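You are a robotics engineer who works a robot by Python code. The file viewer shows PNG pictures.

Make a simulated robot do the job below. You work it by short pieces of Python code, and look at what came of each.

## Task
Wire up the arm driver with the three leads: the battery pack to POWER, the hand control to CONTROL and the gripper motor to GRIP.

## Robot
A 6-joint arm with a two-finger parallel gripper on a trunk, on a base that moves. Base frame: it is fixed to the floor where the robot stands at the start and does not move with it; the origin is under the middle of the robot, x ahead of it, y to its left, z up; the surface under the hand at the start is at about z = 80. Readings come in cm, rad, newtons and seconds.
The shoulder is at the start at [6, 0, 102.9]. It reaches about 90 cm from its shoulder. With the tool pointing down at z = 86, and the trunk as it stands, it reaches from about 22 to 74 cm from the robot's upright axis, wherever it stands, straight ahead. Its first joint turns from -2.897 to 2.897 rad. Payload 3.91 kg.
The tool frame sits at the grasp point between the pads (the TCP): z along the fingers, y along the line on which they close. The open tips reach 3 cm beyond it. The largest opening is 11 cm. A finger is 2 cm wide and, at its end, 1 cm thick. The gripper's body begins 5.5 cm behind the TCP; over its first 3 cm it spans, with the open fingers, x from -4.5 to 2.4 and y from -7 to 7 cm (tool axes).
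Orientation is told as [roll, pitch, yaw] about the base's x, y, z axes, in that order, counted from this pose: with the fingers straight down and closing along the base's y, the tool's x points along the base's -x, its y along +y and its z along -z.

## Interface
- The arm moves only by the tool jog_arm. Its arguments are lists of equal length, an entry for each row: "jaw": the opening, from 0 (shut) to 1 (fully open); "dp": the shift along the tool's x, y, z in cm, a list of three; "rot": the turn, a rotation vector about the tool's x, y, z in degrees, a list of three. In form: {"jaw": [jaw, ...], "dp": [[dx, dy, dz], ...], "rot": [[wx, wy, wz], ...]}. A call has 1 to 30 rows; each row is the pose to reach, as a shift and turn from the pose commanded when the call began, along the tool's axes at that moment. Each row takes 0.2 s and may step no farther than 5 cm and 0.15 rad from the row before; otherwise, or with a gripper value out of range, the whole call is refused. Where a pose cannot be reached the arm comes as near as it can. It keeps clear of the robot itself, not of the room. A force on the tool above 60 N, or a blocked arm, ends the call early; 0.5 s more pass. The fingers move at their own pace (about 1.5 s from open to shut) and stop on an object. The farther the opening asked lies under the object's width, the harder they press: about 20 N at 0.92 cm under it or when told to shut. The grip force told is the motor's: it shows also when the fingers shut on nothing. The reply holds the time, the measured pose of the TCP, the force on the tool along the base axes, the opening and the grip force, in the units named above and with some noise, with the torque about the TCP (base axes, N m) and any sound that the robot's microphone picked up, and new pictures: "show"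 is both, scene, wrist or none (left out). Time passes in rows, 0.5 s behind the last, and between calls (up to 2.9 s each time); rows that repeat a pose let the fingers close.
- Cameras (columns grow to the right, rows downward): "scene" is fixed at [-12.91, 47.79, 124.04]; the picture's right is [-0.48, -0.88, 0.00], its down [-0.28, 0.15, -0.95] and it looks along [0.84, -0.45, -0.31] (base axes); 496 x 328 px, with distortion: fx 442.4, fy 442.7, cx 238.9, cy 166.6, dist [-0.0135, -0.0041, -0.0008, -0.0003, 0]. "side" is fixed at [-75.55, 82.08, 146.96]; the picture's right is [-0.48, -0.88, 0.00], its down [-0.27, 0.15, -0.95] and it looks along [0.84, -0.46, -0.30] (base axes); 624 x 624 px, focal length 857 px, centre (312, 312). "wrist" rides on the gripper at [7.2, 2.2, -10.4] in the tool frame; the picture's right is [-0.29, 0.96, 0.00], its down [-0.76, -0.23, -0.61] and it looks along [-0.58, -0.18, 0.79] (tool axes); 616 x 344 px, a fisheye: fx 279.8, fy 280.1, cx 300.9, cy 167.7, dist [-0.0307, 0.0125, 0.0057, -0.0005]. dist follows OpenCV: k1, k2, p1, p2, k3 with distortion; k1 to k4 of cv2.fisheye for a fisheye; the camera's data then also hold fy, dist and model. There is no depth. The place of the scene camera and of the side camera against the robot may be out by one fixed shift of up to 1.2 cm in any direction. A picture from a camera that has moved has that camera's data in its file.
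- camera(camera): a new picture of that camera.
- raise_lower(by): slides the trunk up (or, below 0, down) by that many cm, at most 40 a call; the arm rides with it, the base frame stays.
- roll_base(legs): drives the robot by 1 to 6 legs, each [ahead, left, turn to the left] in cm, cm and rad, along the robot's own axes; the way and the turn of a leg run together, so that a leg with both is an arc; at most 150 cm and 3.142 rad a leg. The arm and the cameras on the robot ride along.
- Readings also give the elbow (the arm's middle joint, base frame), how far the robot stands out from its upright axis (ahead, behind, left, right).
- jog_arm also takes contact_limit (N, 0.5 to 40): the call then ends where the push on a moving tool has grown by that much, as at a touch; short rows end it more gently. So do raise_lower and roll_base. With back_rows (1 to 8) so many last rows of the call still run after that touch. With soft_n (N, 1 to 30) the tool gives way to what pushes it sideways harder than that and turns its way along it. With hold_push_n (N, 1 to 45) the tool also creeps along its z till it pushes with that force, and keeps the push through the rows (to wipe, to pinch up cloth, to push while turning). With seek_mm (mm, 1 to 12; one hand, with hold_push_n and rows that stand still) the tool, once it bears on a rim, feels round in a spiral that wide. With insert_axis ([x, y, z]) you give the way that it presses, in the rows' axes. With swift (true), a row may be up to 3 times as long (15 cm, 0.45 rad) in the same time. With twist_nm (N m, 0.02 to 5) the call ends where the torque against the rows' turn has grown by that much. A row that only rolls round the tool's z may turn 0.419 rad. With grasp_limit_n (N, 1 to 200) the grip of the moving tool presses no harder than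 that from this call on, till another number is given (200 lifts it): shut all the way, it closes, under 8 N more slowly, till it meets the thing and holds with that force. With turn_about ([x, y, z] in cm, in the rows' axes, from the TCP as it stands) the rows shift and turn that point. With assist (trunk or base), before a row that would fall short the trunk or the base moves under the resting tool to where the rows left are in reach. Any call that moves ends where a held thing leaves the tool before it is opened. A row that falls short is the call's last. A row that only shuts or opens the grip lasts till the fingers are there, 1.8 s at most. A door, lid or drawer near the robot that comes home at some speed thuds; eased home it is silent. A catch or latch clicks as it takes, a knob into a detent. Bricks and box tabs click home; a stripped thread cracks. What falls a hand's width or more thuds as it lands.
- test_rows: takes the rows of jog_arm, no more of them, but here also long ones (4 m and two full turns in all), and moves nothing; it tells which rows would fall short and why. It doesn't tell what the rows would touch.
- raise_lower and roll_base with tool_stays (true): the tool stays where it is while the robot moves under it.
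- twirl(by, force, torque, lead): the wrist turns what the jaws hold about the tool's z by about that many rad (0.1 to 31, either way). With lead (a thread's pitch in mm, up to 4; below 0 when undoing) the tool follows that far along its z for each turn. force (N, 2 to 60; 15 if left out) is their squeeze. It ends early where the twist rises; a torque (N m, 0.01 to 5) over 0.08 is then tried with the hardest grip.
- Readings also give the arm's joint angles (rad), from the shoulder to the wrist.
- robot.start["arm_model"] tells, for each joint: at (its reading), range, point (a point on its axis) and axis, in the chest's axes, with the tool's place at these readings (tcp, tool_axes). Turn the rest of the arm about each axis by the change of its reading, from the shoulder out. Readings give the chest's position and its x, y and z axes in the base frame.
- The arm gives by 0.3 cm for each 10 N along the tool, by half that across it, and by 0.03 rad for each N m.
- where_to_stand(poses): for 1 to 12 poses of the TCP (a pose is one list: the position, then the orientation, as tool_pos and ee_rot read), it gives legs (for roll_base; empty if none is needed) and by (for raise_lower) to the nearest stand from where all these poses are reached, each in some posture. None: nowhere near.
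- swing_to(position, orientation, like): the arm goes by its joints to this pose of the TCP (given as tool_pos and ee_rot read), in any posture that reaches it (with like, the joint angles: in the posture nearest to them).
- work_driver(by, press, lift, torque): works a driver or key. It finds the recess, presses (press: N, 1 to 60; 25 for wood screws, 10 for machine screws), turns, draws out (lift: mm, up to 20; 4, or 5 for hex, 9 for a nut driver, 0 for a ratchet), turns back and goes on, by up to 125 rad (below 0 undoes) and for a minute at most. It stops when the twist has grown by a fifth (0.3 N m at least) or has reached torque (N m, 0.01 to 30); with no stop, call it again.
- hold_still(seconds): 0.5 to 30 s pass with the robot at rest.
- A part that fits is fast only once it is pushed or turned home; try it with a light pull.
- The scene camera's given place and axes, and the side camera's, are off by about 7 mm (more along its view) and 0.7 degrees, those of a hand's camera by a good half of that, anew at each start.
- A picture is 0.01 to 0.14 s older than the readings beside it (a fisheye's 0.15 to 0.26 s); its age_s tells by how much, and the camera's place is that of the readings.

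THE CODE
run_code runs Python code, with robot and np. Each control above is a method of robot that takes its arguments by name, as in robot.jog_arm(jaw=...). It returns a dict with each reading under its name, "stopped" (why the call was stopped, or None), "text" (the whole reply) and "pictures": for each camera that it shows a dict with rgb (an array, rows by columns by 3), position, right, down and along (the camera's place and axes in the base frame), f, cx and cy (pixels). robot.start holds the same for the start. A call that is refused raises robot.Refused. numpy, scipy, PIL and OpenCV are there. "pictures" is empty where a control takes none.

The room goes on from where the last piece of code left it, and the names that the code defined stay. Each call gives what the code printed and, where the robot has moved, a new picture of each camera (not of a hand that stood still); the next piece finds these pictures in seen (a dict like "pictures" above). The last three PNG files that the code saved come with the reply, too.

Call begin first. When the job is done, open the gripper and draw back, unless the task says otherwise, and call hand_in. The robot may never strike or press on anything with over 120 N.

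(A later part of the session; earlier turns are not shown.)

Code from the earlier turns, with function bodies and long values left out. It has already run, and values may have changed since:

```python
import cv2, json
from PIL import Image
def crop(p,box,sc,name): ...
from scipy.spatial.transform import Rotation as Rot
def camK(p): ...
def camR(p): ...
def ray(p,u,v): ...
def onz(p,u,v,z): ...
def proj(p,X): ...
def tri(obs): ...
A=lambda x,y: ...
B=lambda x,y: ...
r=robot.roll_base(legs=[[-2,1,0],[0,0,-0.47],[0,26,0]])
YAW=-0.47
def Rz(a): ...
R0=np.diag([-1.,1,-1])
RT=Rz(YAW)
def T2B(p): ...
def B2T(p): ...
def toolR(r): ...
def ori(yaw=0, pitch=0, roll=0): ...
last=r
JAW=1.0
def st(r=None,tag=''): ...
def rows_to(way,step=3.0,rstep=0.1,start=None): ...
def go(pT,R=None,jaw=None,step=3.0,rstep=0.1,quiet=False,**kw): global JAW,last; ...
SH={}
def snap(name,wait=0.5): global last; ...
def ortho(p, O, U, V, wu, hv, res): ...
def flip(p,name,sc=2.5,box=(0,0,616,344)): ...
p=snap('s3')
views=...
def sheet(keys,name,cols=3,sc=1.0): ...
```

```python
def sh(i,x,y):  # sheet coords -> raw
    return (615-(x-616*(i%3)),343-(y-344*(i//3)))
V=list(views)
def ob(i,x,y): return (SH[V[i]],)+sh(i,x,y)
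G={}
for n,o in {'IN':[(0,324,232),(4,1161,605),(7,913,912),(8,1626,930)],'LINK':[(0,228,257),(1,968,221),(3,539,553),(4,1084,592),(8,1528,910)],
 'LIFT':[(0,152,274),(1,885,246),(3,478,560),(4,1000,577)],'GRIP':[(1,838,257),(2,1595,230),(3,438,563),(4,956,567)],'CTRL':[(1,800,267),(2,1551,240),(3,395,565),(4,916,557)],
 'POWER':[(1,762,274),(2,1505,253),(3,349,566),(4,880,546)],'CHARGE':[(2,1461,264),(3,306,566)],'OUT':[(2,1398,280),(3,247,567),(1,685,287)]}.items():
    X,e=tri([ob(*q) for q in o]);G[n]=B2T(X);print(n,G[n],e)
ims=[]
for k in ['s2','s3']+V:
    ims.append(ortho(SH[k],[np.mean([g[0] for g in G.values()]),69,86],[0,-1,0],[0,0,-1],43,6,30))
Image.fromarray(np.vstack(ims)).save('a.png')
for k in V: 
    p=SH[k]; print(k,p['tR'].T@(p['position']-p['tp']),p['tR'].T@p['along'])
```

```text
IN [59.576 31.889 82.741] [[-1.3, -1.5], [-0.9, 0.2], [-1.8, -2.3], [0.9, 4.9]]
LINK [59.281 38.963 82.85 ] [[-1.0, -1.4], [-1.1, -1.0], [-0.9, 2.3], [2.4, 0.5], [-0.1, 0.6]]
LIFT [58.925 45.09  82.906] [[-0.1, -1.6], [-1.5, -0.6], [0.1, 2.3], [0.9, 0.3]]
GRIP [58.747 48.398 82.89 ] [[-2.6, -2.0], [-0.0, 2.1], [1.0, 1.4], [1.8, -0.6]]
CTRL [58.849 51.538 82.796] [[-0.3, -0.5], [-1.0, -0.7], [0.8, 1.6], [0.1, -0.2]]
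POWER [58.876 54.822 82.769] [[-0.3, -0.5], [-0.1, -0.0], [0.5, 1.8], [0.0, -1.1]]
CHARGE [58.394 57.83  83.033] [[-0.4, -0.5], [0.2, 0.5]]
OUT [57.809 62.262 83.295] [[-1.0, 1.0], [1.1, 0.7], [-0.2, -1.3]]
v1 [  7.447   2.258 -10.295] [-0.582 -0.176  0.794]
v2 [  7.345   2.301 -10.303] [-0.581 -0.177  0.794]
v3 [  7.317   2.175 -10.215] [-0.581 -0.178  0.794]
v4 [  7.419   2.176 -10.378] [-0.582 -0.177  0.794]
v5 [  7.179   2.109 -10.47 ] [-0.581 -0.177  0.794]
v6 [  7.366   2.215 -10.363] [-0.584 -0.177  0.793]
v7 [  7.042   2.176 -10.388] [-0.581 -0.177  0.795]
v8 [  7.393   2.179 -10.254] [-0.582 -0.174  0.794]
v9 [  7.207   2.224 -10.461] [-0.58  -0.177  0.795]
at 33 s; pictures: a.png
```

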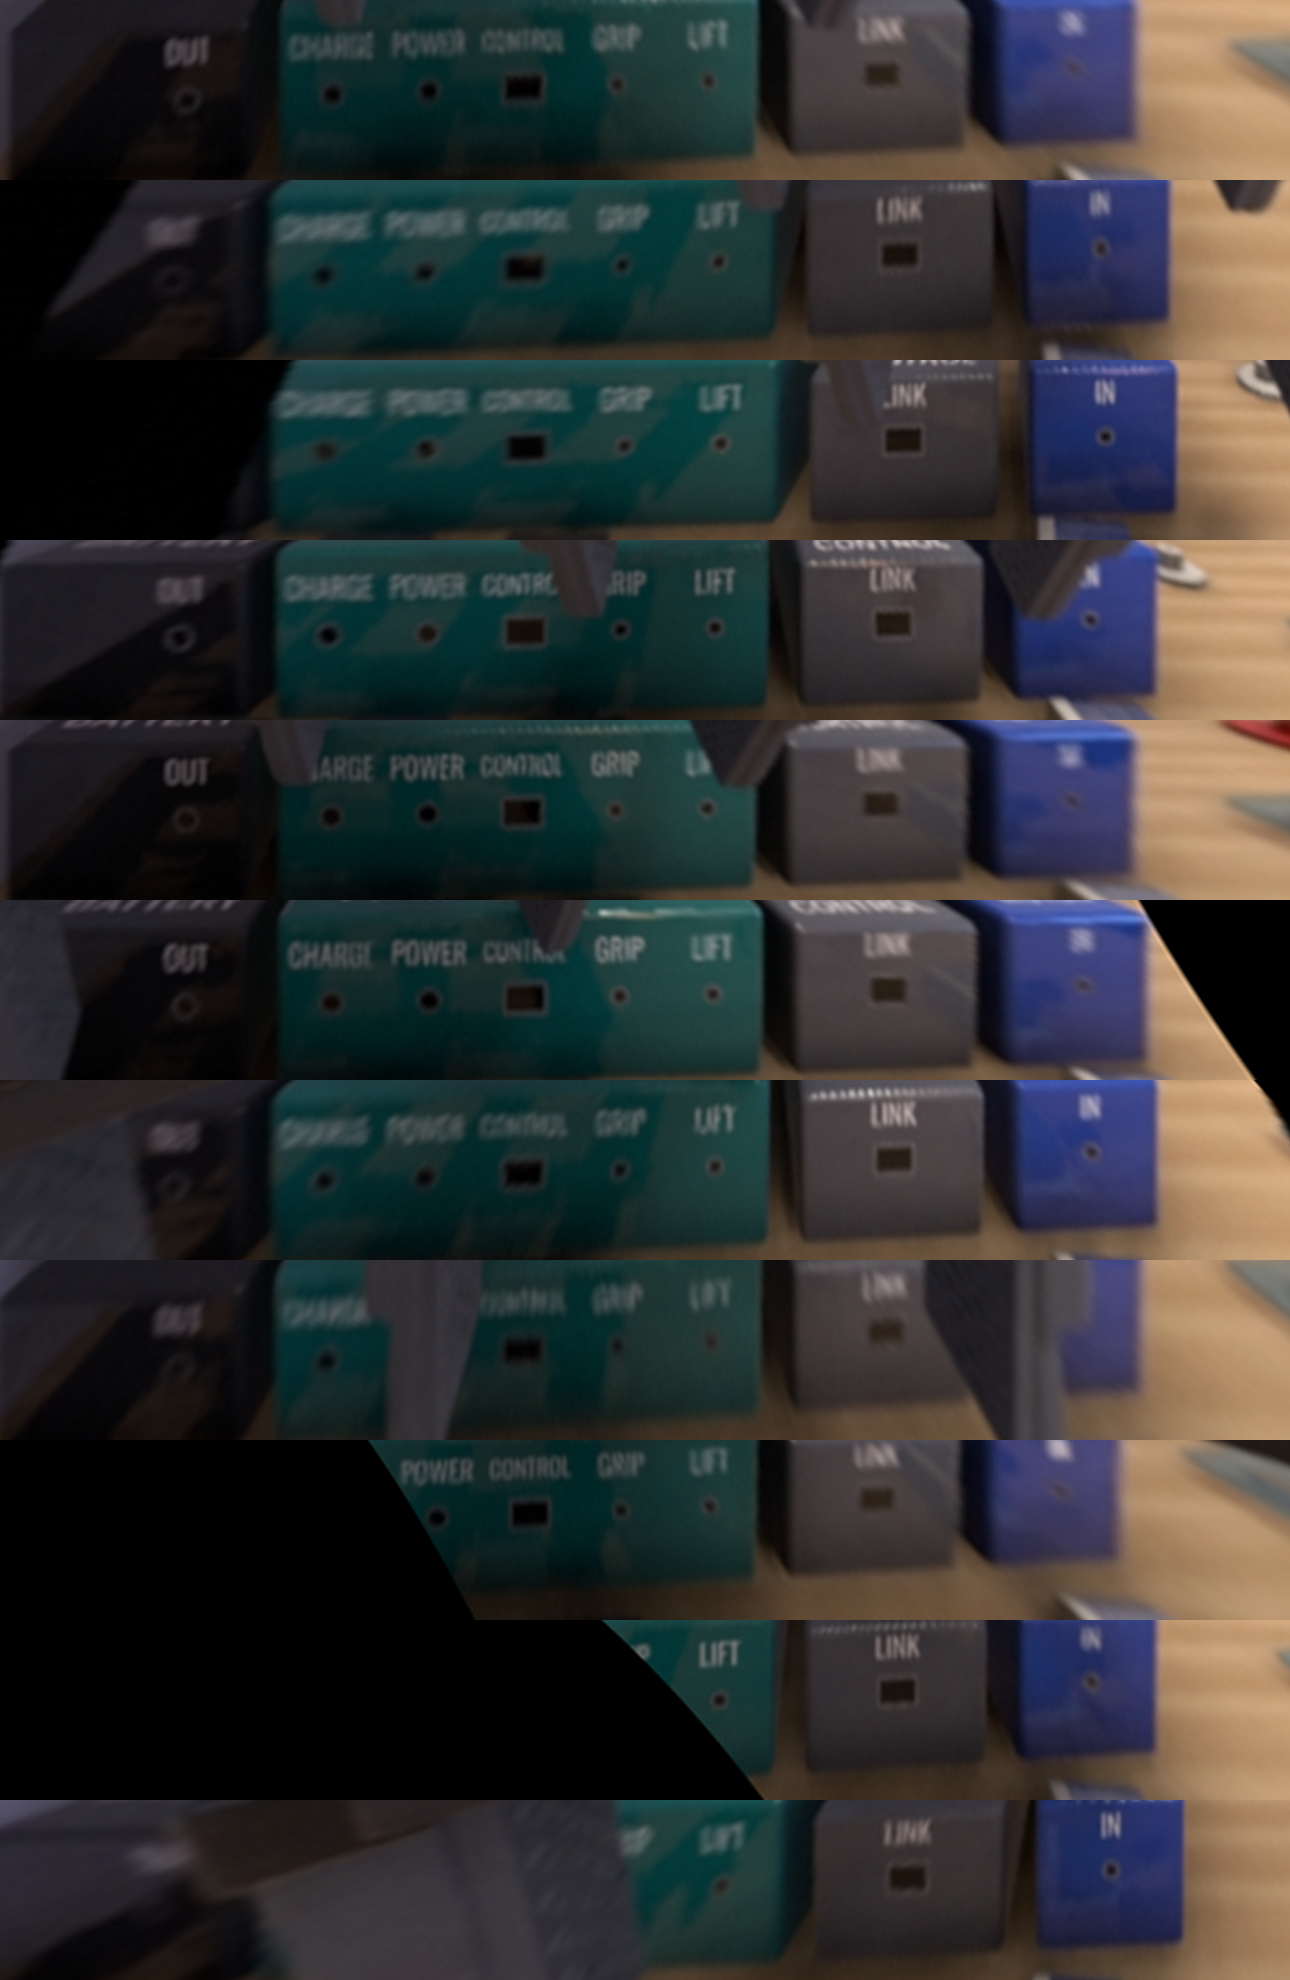

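```python
for i in range(8):
    p=snap('tmp',0.5)
    print(p['tp'],p['l']['ee_rot'],p['position'],np.array(p['along']).round(4).tolist(),p['l']['joint angles'],p['l']['chest position'])
print(repr(p['position']),p['position'].tolist(),p['right'].tolist(), p.keys())
```

```text
[66.34  6.63 89.68] [0.001, -0.264, 0.138] [56.44  7.49 97.9 ] [0.7846, -0.0693, -0.6162] [-0.148, 0.747, 0.0, 1.447, 0.18, 0.719, -0.59] [10.23, 24.29, 102.88]
[66.34  6.63 89.68] [0.001, -0.264, 0.138] [56.45  7.49 97.9 ] [0.7846, -0.0693, -0.6162] [-0.148, 0.747, 0.0, 1.447, 0.18, 0.719, -0.59] [10.23, 24.29, 102.88]
[66.34  6.63 89.68] [0.001, -0.264, 0.138] [56.45  7.49 97.9 ] [0.7846, -0.0693, -0.6162] [-0.148, 0.747, 0.0, 1.447, 0.18, 0.719, -0.59] [10.23, 24.29, 102.88]
[66.34  6.63 89.68] [0.001, -0.264, 0.138] [56.44  7.49 97.9 ] [0.7846, -0.0692, -0.6162] [-0.148, 0.747, 0.0, 1.447, 0.18, 0.719, -0.59] [10.23, 24.29, 102.88]
[66.34  6.63 89.68] [0.001, -0.264, 0.138] [56.45  7.49 97.9 ] [0.7846, -0.0693, -0.6162] [-0.148, 0.747, 0.0, 1.447, 0.18, 0.719, -0.59] [10.23, 24.29, 102.88]
[66.34  6.63 89.68] [0.001, -0.264, 0.138] [56.45  7.49 97.9 ] [0.7846, -0.0693, -0.6162] [-0.148, 0.747, 0.0, 1.447, 0.18, 0.719, -0.59] [10.23, 24.29, 102.88]
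[66.34  6.63 89.68] [0.001, -0.264, 0.138] [56.45  7.49 97.9 ] [0.7846, -0.0693, -0.6162] [-0.148, 0.747, 0.0, 1.447, 0.18, 0.719, -0.59] [10.23, 24.29, 102.88]
[66.34  6.63 89.68] [0.001, -0.264, 0.138] [56.45  7.49 97.9 ] [0.7846, -0.0693, -0.6162] [-0.148, 0.747, 0.0, 1.447, 0.18, 0.719, -0.59] [10.23, 24.29, 102.88]
array([56.45,  7.49, 97.9 ]) [56.45, 7.49, 97.9] [0.1461, 0.9865, 0.075] dict_keys(['position', 'right', 'down', 'along', 'f', 'cx', 'cy', 'fy', 'dist', 'model', 'age_s', 'rgb', 'tp', 'tR', 'c', 'l'])
at 37 s; pictures: scene, wrist, side
```

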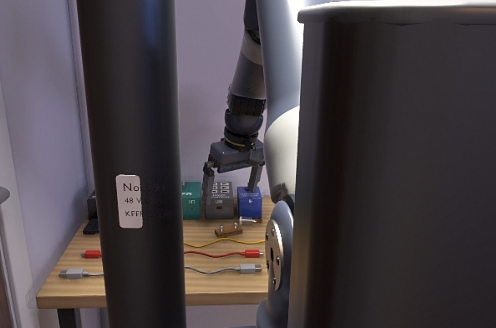

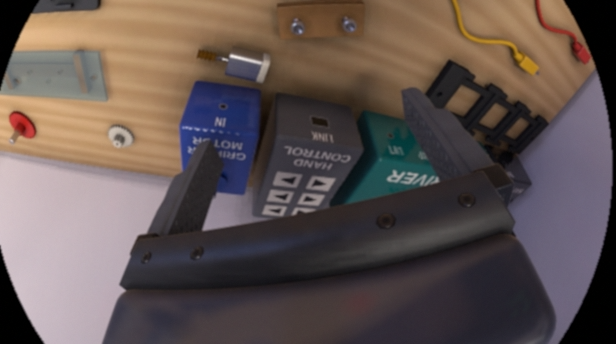

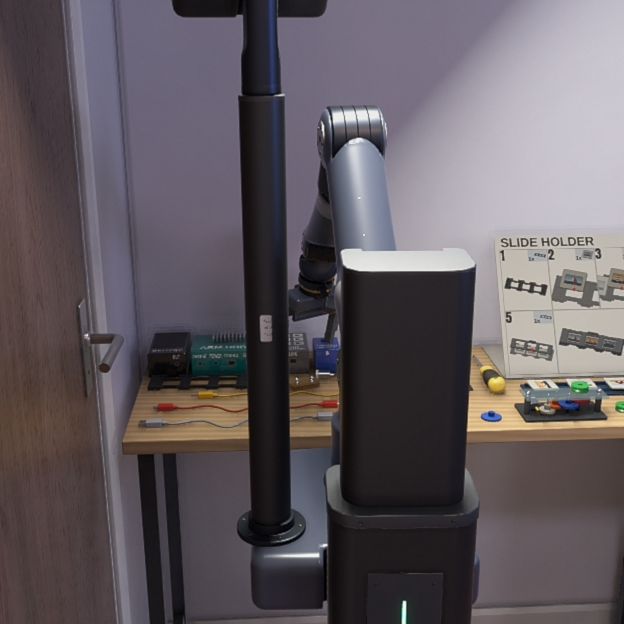

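```python
views2={'w1':([54,40,95],(70,0)),'w2':([50,54,93],(90,0)),'w3':([42,56,92],(90,0)),'w4':([44,44,96],(0,0)),'w5':([54,42,94],(-70,0)),'w6':([50,29,92],(-90,0)),'w7':([42,32,92],(-90,0)),'w8':([40,34,91],(0,0)),'w9':([40,56,91],(10,0))}
for k,(pp,o) in views2.items():
    go(pp,ori(*o),quiet=True); snap(k,0.7); st(tag=k); print(last['joint angles'])
sheet(list(views2),'a.png')
```

```text
w1 t 39.7 T [53.93 40.12 95.02] rpy [-0.06  0.17 70.02] F [-0.  -1.   0.2] tq [-0.02  0.02 -0.01] op 10.98 ff 0.1 stop None []
[-0.281, 0.737, 0.0, 1.25, -0.005, 1.155, -0.949]
w2 t 41.8 T [50.1  53.9  93.22] rpy [ 0.17  0.17 89.78] F [-0.5  0.5 -0.9] tq [-0.01  0.    0.04] op 10.98 ff 0.2 stop None []
[-0.55, 0.808, 0.0, 1.183, 0.0, 1.152, -1.026]
w3 t 43.4 T [41.93 56.2  91.88] rpy [-0.34 -0.23 90.3 ] F [-0.8 -0.5 -0.7] tq [ 0.01 -0.    0.01] op 10.98 ff 0.0 stop None []
[-0.674, 0.696, 0.0, 1.429, 0.002, 1.007, -0.913]
w4 t 47.8 T [44.   43.82 95.94] rpy [-0.06  0.29 -0.11] F [-0.2  0.8 -0.3] tq [-0.01  0.   -0.01] op 10.98 ff 0.0 stop None []
[-0.424, 0.534, 0.0, 1.555, 0.0, 1.056, 0.414]
w5 t 52.1 T [54.06 42.13 94.08] rpy [ -0.11  -0.11 -69.67] F [-0.6  0.3 -0.2] tq [ 0.03 -0.01  0.02] op 10.98 ff 0.1 stop None []
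[-0.318, 0.763, 0.0, 1.232, -0.002, 1.147, 1.524]
w6 t 54.9 T [49.77 29.05 91.84] rpy [  0.23   0.   -90.41] F [ 0.  -0.2 -0.1] tq [ 0.   -0.01  0.03] op 10.98 ff 0.1 stop None []
[-0.07, 0.646, 0.0, 1.52, 0.002, 0.969, 1.639]
w7 t 56.7 T [42.19 31.78 92.29] rpy [  0.17   0.06 -90.07] F [-0.3 -0.1  0.2] tq [-0.01 -0.02  0.  ] op 10.98 ff 0.1 stop None []
[-0.152, 0.487, 0.0, 1.775, 0.0, 0.876, 1.712]
w8 t 61.0 T [39.91 34.18 90.82] rpy [0.06 0.34 0.06] F [0.5 0.4 0.4] tq [-0.02 -0.   -0.02] op 10.98 ff 0.0 stop None []
[-0.223, 0.483, 0.0, 1.838, 0.005, 0.826, 0.209]
w9 t 64.3 T [40.05 56.05 91.11] rpy [-0.06  0.17 10.03] F [-0.2  0.4  0.6] tq [ 0.02 -0.01  0.  ] op 10.98 ff 0.1 stop None []
[-0.7, 0.681, 0.0, 1.487, 0.0, 0.977, 0.515]
at 64 s; pictures: scene, wrist, side, a.png
```

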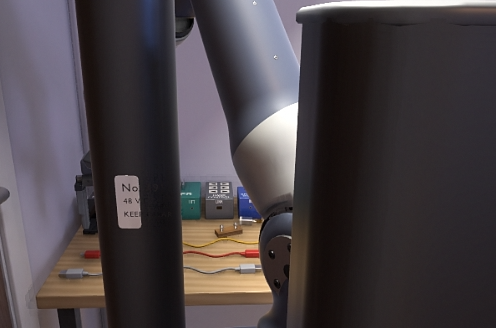

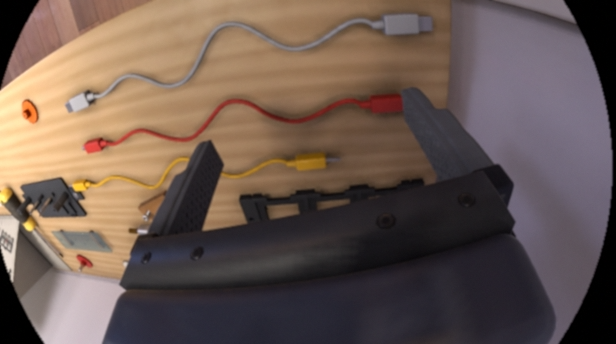

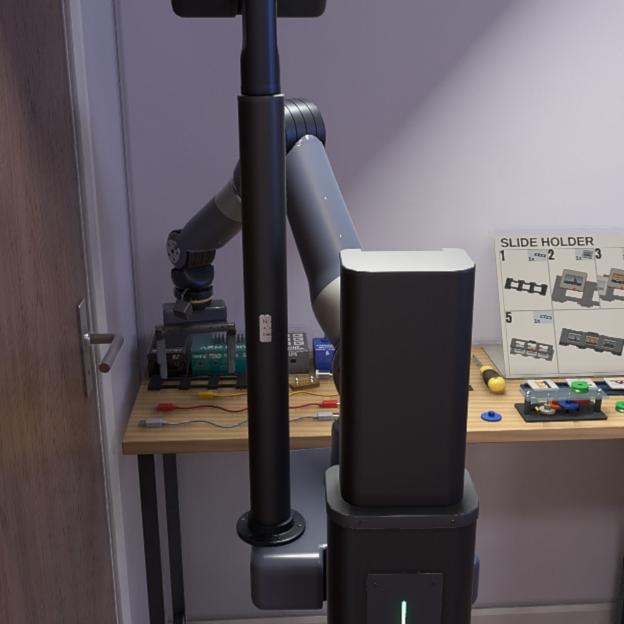

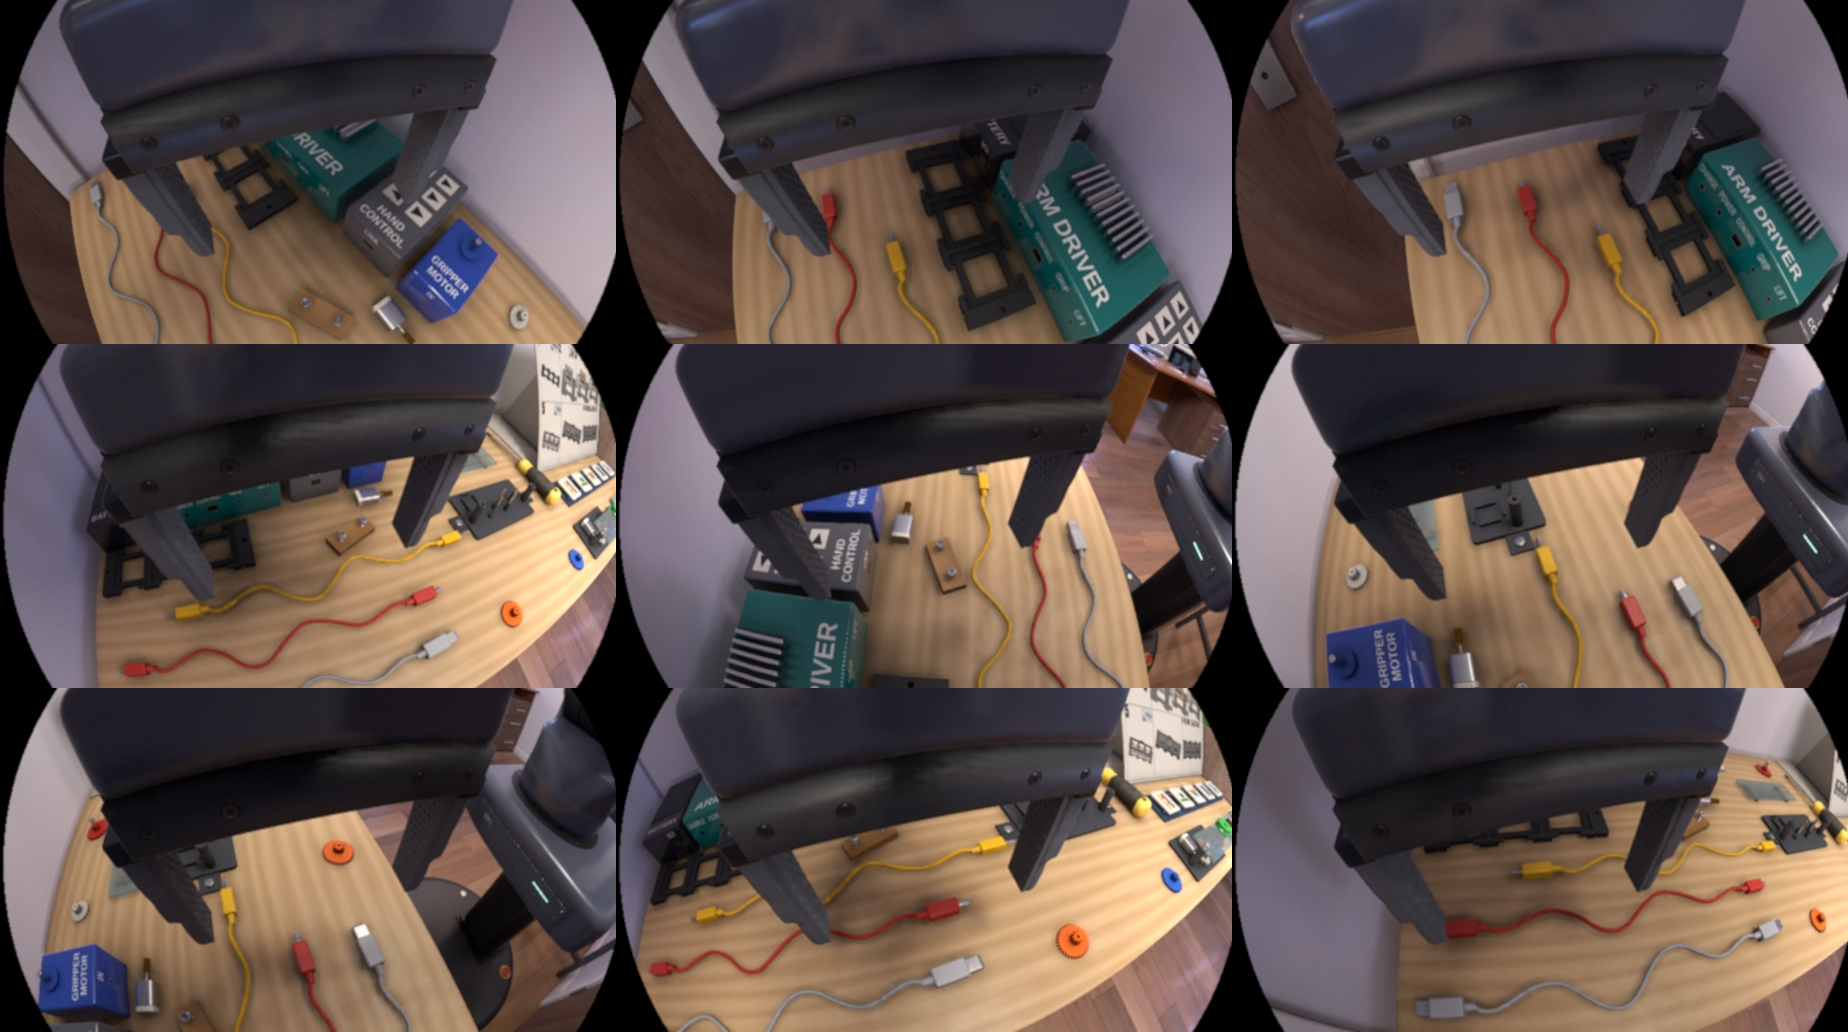

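```python
from scipy.optimize import least_squares
KEYS=['s1','s2','s3']+V+list(views2)
mask=np.zeros((344,616),np.uint8)
cv2.circle(mask,(301,168),296,255,-1)
cv2.fillPoly(mask,[np.array([[98,344],[120,280],[130,232],[147,228],[170,176],[184,166],[197,140],[213,137],[227,162],[210,222],[330,200],[434,178],[402,122],[398,87],[416,84],[440,104],[455,109],[500,160],[517,178],[520,230],[555,310],[560,344]])],0)
# top views at z=85.2 and table
def topview(p,z,res=22,O=(72,70),size=(52,42)): return ortho(p,[O[0],O[1],z],[0,-1,0],[-1,0,0],size[0],size[1],res)
ims=[topview(SH[k],85.2,18,(72,70),(45,16)) for k in ['s1','s2','s3','v5','w1','w2','w5','v6']]
Image.fromarray(np.vstack([np.hstack(ims[i:i+2]) for i in range(0,8,2)])).save('a.png')
ims=[topview(SH[k],80.5,15,(64,70),(55,36)) for k in ['s1','w4','w1','w5']]
Image.fromarray(np.vstack([np.hstack(ims[i:i+2]) for i in range(0,4,2)])).save('b.png')
```

```text
at 64 s; pictures: a.png, b.png
```

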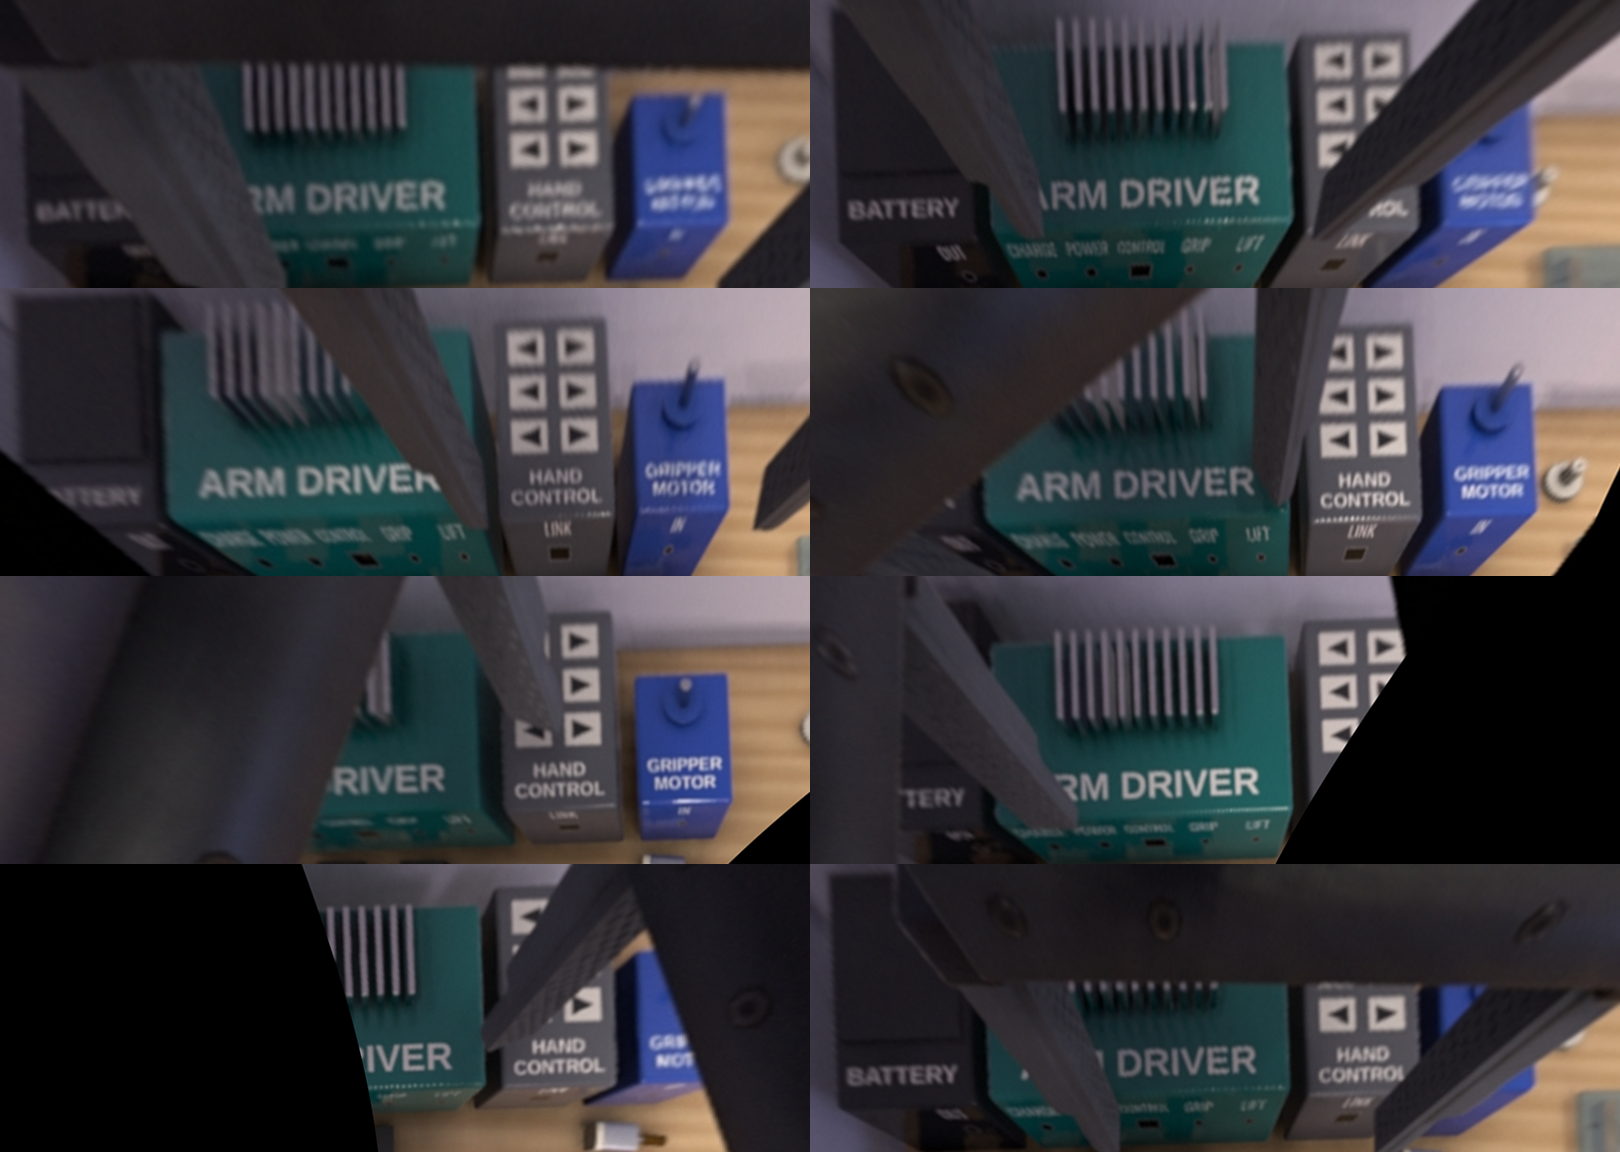

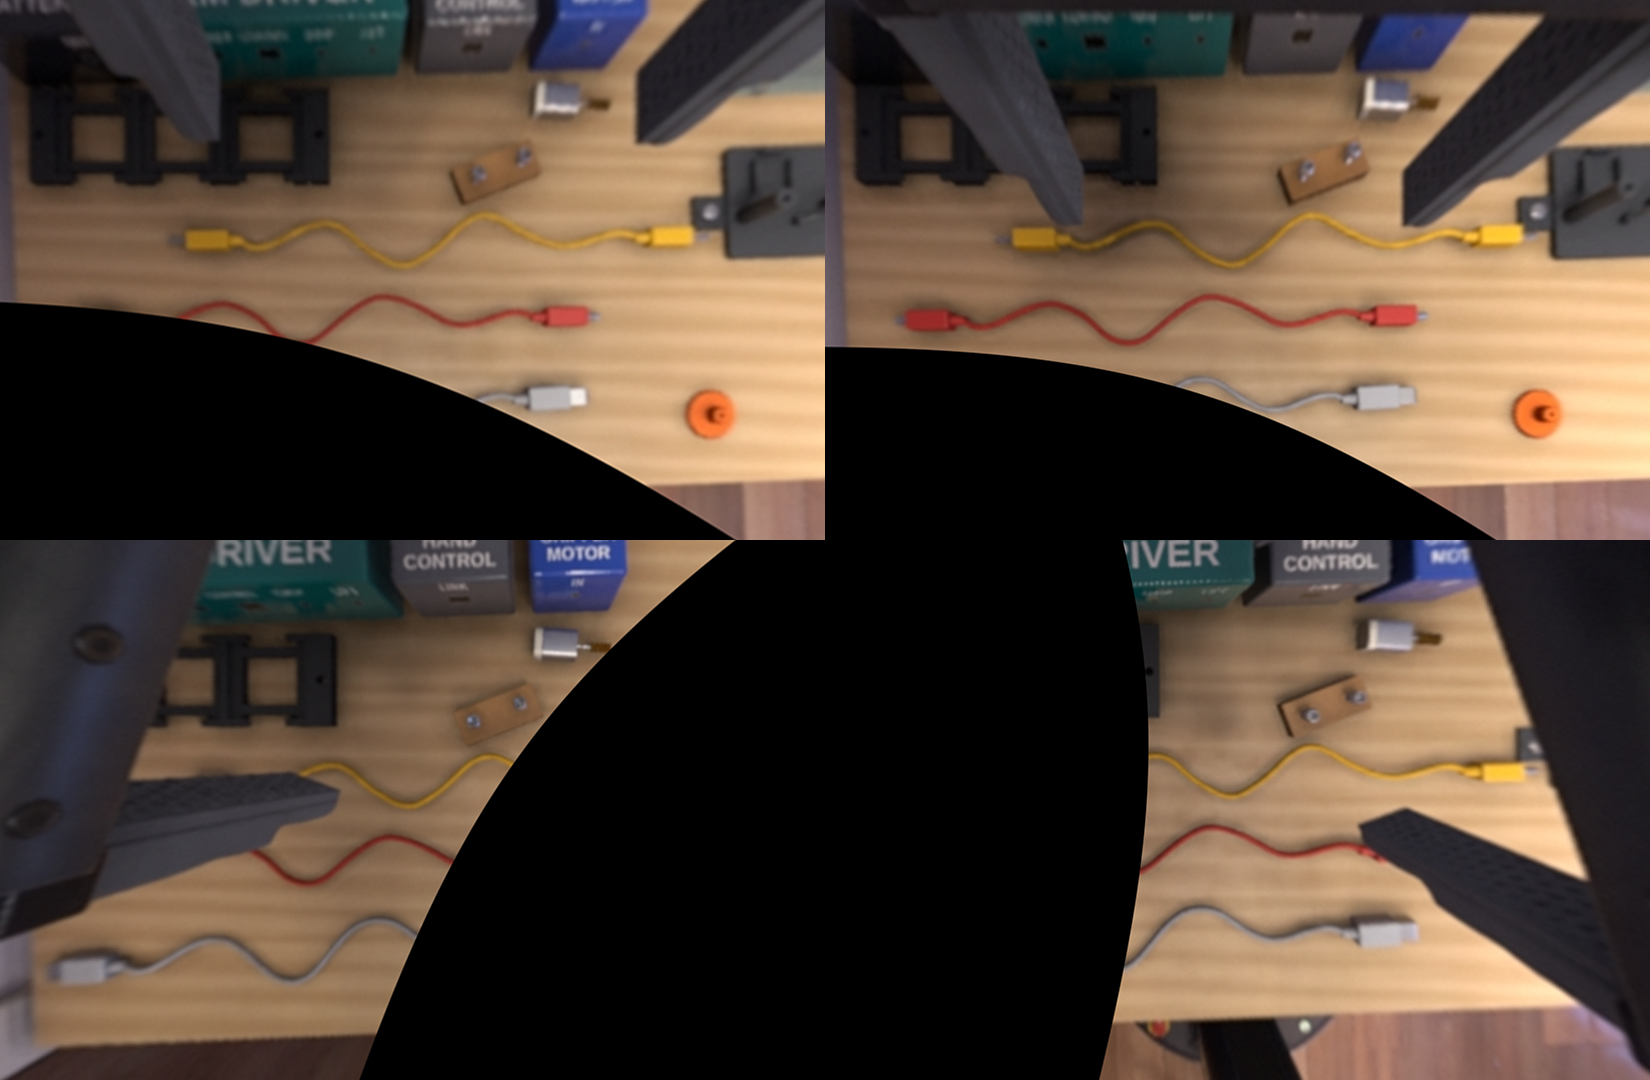

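```python
TOP=(np.array([0,-1.,0]),np.array([-1.,0,0])); FR=(np.array([0,-1.,0]),np.array([0,0,-1.]))
LM={}
for n,(x,y) in {'bat':(93,208),'ARM':(240,195),'DRI':(335,192),'VER':(410,192),'a1':(528,148),'a2':(578,148),'a3':(528,105),'a4':(578,105),'a5':(528,60),'a6':(578,60),'hc':(555,198),'gm':(683,193)}.items():
    LM[n]=dict(X=np.array([72-y/18,70-x/18,85.2]),ax=TOP,h=1.2)
for n,g in G.items():
    g=g.copy()
    if n=='OUT': g=np.array([58.5,62.8,82.85])
    if n=='CHARGE': g=np.array([58.7,58.,82.85])
    LM[n]=dict(X=g,ax=FR,h=0.9 if n in('CTRL','LINK') else 0.6)
    LM['l'+n]=dict(X=g+[0,0,1.5],ax=FR,h=0.75)
for i,(x,y) in enumerate([(325,225),(403,265),(485,215),(222,302),(305,342),(385,297),(463,323),(215,398),(292,438),(378,380),(450,407)]):
    LM['c%d'%i]=dict(X=np.array([64-y/15,70-x/15,80.3]),ax=TOP,h=1.3)
LM['h1']=dict(X=np.array([64-133/15,70-320/15,80.7]),ax=TOP,h=0.5)
def patch(p,X,ax,h,res=30,m=None):
    U,Vv=ax; n=int(round(2*h*res))
    a=(np.arange(n)+.5)/res-n/res/2
    a,b=np.meshgrid(a,a)
    P=X+a.reshape(-1,1)*U+b.reshape(-1,1)*Vv
    uv=proj(p,P@RT.T).astype(np.float32).reshape(n,n,2)
    im=cv2.remap(np.ascontiguousarray(p['rgb']).astype(np.float32),uv[...,0],uv[...,1],cv2.INTER_CUBIC)
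    ok=cv2.remap(mask if m is None else m,uv[...,0],uv[...,1],cv2.INTER_NEAREST)
    J=np.array([uv[n//2,n//2+1]-uv[n//2,n//2],uv[n//2+1,n//2]-uv[n//2,n//2]])*res
    return im,ok.min()>0,np.linalg.svd(J)[1].min()
def match(ref,im):
    c=cv2.matchTemplate(im,ref,cv2.TM_CCOEFF_NORMED); _,mx,_,(x,y)=cv2.minMaxLoc(c)
    if not(0<x<c.shape[1]-1 and 0<y<c.shape[0]-1): return None
    sx=0.5*(c[y,x-1]-c[y,x+1])/(c[y,x-1]-2*c[y,x]+c[y,x+1]); sy=0.5*(c[y-1,x]-c[y+1,x])/(c[y-1,x]-2*c[y,x]+c[y+1,x])
    return x+sx-(c.shape[1]-1)/2,y+sy-(c.shape[0]-1)/2,mx
def collect(CAM,mg=0.5):
    OBS=[]
    for n,L in LM.items():
        c=[(k,)+patch(CAM[k],L['X'],L['ax'],L['h']+0.2) for k in CAM]
        nrm=np.cross(L['ax'][1],L['ax'][0])
        c=[q for q in c if q[2] and q[3]>5 and (B2T(CAM[q[0]]['position'])-L['X'])@nrm>0]
        if len(c)<3: continue
        kr=max(c,key=lambda q:q[3])[0]
        ref=patch(CAM[kr],L['X'],L['ax'],L['h'])[0]; L['ref']=ref; L['kr']=kr
        for q in c:
            m=match(ref,patch(CAM[q[0]],L['X'],L['ax'],L['h']+mg)[0])
            if m and m[2]>0.72:
                P=L['X']+(m[0]*L['ax'][0]+m[1]*L['ax'][1])/30
                OBS.append((n,q[0],proj(CAM[q[0]],T2B(P))[0]))
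    return OBS
def camset(p,pos,Rm):
    q=dict(p);q['position']=pos;q['right'],q['down'],q['along']=Rm;return q
Cn=np.mean([SH[k]['tR'].T@(SH[k]['position']-SH[k]['tp']) for k in KEYS],0)
Rn=Rot.from_matrix(np.array([camR(SH[k])@SH[k]['tR'] for k in KEYS])).mean().as_matrix()
print(Cn,Rn)
def camfrom(p,he,mode,d=np.zeros(6)):
    if mode=='cam': tR=camR(p).T@Rn; tp=p['position']-tR@Cn
    else: tR=p['tR'];tp=p['tp']
    tR=Rot.from_rotvec(d[3:]).as_matrix()@tR; tp=tp+d[:3]
    q=camset(p,tp+tR@(Cn+he[:3]),Rot.from_rotvec(he[3:6]).as_matrix()@Rn@tR.T); q['TP']=tp;q['TR']=tR
    return q
def BA(OBS,mode,sp=None,sr=None,keys=None):
    keys=keys or KEYS
    names=sorted({o[0] for o in OBS}); ni={n:i for i,n in enumerate(names)}
    by={k:([ni[o[0]] for o in OBS if o[1]==k],np.array([o[2] for o in OBS if o[1]==k])) for k in keys}
    nv=len(keys) if sp else 0
    def unpack(x): return x[:6],x[6:6+3*len(names)].reshape(-1,3),(x[6+3*len(names):].reshape(-1,6) if sp else np.zeros((len(keys),6)))
    def f(x,raw=False):
        he,X,D=unpack(x);out=[]
        for k,d in zip(keys,D):
            if len(by[k][0]): out.append((proj(camfrom(SH[k],he,mode,d),X[by[k][0]]@RT.T)-by[k][1]).ravel())
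        if raw: return np.concatenate(out)
        out=[o/0.3 for o in out]+[he[:3]/0.4,he[3:]/0.008]
        if sp: out+= [D[:,:3].ravel()/sp,D[:,3:].ravel()/sr]
        return np.concatenate(out)
    x0=np.r_[np.zeros(6),np.array([LM[n]['X'] for n in names]).ravel(),np.zeros(6*nv)]
    so=least_squares(f,x0,loss='soft_l1',f_scale=2,x_scale='jac',max_nfev=30)
    he,X,D=unpack(so.x);e=f(so.x,True)
    sd_=np.sqrt(np.diag(np.linalg.pinv(so.jac.T@so.jac)))[:6]
    print(mode,sp,'n',len(OBS),'rms',np.sqrt((e**2).mean()).round(3),'med',np.median(abs(e)).round(3),'he',he[:3],np.degrees(he[3:]),'sd',sd_[:3],np.degrees(sd_[3:]))
    return he,dict(zip(names,X)),dict(zip(keys,D))
OBS=collect({k:SH[k] for k in KEYS},0.7)
for mode in('cam','tool'): res=BA(OBS,mode)
```

```text
[  7.276   2.177 -10.34 ] [[-0.29   0.957  0.   ]
 [-0.76  -0.23  -0.608]
 [-0.582 -0.176  0.794]]
cam None n 222 rms 0.669 med 0.356 he [ 0.217 -0.116  0.16 ] [0.323 0.216 0.386] sd [0.018 0.014 0.024] [0.041 0.03  0.02 ]
tool None n 222 rms 0.601 med 0.364 he [ 0.052 -0.096 -0.344] [0.01  0.452 0.335] sd [0.017 0.015 0.022] [0.043 0.032 0.021]
at 64 s; pictures: none, as the robot has not moved
```

```python
for it in range(2):
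    he,XX,DD=BA(OBS,'tool',0.08,0.002)
    for n in XX: LM[n]['X']=XX[n]
    CAM={k:camfrom(SH[k],he,'tool',DD[k]) for k in KEYS}
    OBS=collect(CAM,0.3)
for mode in('cam','tool'):
    res=BA(OBS,mode)
    he,XX,DD=BA(OBS,mode,0.08,0.002)
    D=np.array(list(DD.values())); print(D[:,:3].std(0),np.degrees(D[:,3:].std(0)))
    for n in G: print(n,XX[n],XX.get('l'+n))
    print([ (n,XX[n].round(2).tolist()) for n in XX if n not in G and n[0]!='l'])
```

```text
tool 0.08 n 222 rms 0.115 med 0.055 he [ 0.11  -0.101 -0.22 ] [0.15  0.372 0.364] sd [0.044 0.044 0.103] [0.09  0.097 0.099]
tool 0.08 n 243 rms 0.119 med 0.051 he [ 0.11  -0.102 -0.223] [0.147 0.372 0.372] sd [0.043 0.043 0.102] [0.085 0.095 0.097]
cam None n 243 rms 0.688 med 0.382 he [ 0.246 -0.128  0.175] [0.37  0.232 0.37 ] sd [0.017 0.014 0.023] [0.04  0.03  0.019]
cam 0.08 n 243 rms 0.121 med 0.054 he [ 0.122 -0.134 -0.093] [0.095 0.261 0.387] sd [0.043 0.043 0.102] [0.085 0.095 0.098]
[0.045 0.066 0.036] [0.044 0.035 0.075]
IN [59.609 31.525 82.624] [59.653 31.536 84.142]
LINK [59.322 38.616 82.796] [59.345 38.589 84.252]
LIFT [59.081 44.838 82.734] [59.111 44.865 84.229]
GRIP [58.942 47.979 82.668] [58.997 48.005 84.162]
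CTRL [58.835 51.266 82.704] [58.874 51.271 84.24 ]
POWER [58.7   54.586 82.768] [58.747 54.603 84.266]
CHARGE [58.586 57.757 82.781] [58.593 57.804 84.549]
OUT [58.391 62.591 82.782] [58.402 62.595 84.25 ]
[('ARM', [60.19, 56.34, 85.61]), ('DRI', [60.4, 51.39, 85.61]), ('VER', [60.82, 47.29, 85.61]), ('a1', [63.54, 40.56, 85.02]), ('a2', [64.07, 37.72, 85.03]), ('a4', [66.2, 37.92, 85.03]), ('bat', [60.07, 64.53, 85.24]), ('c0', [48.98, 48.0, 80.22]), ('c1', [45.83, 42.94, 80.09]), ('c10', [36.79, 39.64, 80.11]), ('c2', [49.66, 37.06, 80.1]), ('c3', [44.26, 55.14, 79.9]), ('c4', [41.49, 49.16, 79.85]), ('c5', [43.61, 44.16, 79.86]), ('c6', [42.59, 38.92, 79.83]), ('c7', [37.54, 55.31, 80.18]), ('c9', [38.62, 44.58, 80.07]), ('gm', [61.07, 32.25, 85.21]), ('h1', [55.0, 48.36, 80.82]), ('hc', [61.41, 39.09, 85.01])]
tool None n 243 rms 0.608 med 0.35 he [ 0.048 -0.086 -0.342] [0.025 0.46  0.345] sd [0.016 0.014 0.021] [0.041 0.031 0.02 ]
tool 0.08 n 243 rms 0.121 med 0.052 he [ 0.111 -0.103 -0.222] [0.149 0.369 0.37 ] sd [0.043 0.043 0.102] [0.085 0.095 0.097]
[0.037 0.05  0.055] [0.043 0.05  0.086]
IN [59.571 31.515 82.788] [59.619 31.525 84.3  ]
LINK [59.305 38.6   82.942] [59.328 38.572 84.397]
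LIFT [59.076 44.824 82.87 ] [59.107 44.852 84.366]
GRIP [58.941 47.966 82.801] [58.996 47.993 84.295]
CTRL [58.841 51.255 82.832] [58.879 51.261 84.37 ]
POWER [58.711 54.578 82.893] [58.757 54.597 84.392]
CHARGE [58.604 57.752 82.902] [58.605 57.799 84.675]
OUT [58.413 62.591 82.901] [58.424 62.598 84.37 ]
[('ARM', [60.2, 56.33, 85.74]), ('DRI', [60.4, 51.37, 85.75]), ('VER', [60.81, 47.27, 85.74]), ('a1', [63.53, 40.54, 85.17]), ('a2', [64.05, 37.7, 85.18]), ('a4', [66.17, 37.9, 85.19]), ('bat', [60.11, 64.54, 85.35]), ('c0', [48.98, 48.0, 80.35]), ('c1', [45.82, 42.95, 80.23]), ('c10', [36.77, 39.67, 80.27]), ('c2', [49.63, 37.07, 80.26]), ('c3', [44.27, 55.13, 80.04]), ('c4', [41.5, 49.17, 80.0]), ('c5', [43.6, 44.17, 80.01]), ('c6', [42.58, 38.94, 79.99]), ('c7', [37.57, 55.31, 80.3]), ('c9', [38.61, 44.6, 80.23]), ('gm', [61.04, 32.24, 85.36]), ('h1', [55.0, 48.35, 80.95]), ('hc', [61.39, 39.07, 85.15])]
at 64 s; pictures: none, as the robot has not moved
```

```python
HE=he.copy()
for n in XX: LM[n]['X']=XX[n]
old=RT.copy(); 
P=np.array([XX[n] for n in G]); sl=np.polyfit(P[:,1],P[:,0],1)[0]; print(np.degrees(np.arctan(sl)))
YAW=-0.47-np.arctan(sl); RT=Rz(YAW); print(YAW)
for n in LM: LM[n]['X']=B2T(old@LM[n]['X'])
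CAM={k:camfrom(SH[k],HE,'tool',DD[k]) for k in KEYS}
for it in range(2):
    OBS=collect(CAM,0.3)
    he,XX,DD=BA(OBS,'tool',0.06,0.0012)
    for n in XX: LM[n]['X']=XX[n]
    CAM={k:camfrom(SH[k],he,'tool',DD[k]) for k in KEYS}
HE=he
for n in G: print(n,XX[n])
xf=np.mean([XX[n][0] for n in G])
ims=[ortho(CAM[k],[xf,66,85.5],[0,-1,0],[0,0,-1],40,6,45) for k in ['v4','v3','v2','v1']]
Image.fromarray(np.vstack(ims)).save('a.png')
flip(SH['w3'],'b.png');flip(SH['w9'],'c.png')
```

```text
-2.1239019958769956
-0.4329309171822674
tool 0.06 n 246 rms 0.134 med 0.054 he [ 0.114 -0.101 -0.219] [0.161 0.361 0.381] sd [0.034 0.035 0.08 ] [0.067 0.074 0.077]
tool 0.06 n 246 rms 0.138 med 0.055 he [ 0.111 -0.099 -0.222] [0.156 0.364 0.385] sd [0.034 0.035 0.08 ] [0.067 0.074 0.077]
IN [60.7   29.289 82.782]
LINK [60.704 36.376 82.947]
LIFT [60.702 42.615 82.881]
GRIP [60.684 45.734 82.793]
CTRL [60.696 49.047 82.826]
POWER [60.688 52.372 82.88 ]
CHARGE [60.7   55.533 82.893]
OUT [60.689 60.384 82.917]
at 64 s; pictures: a.png, b.png, c.png
```

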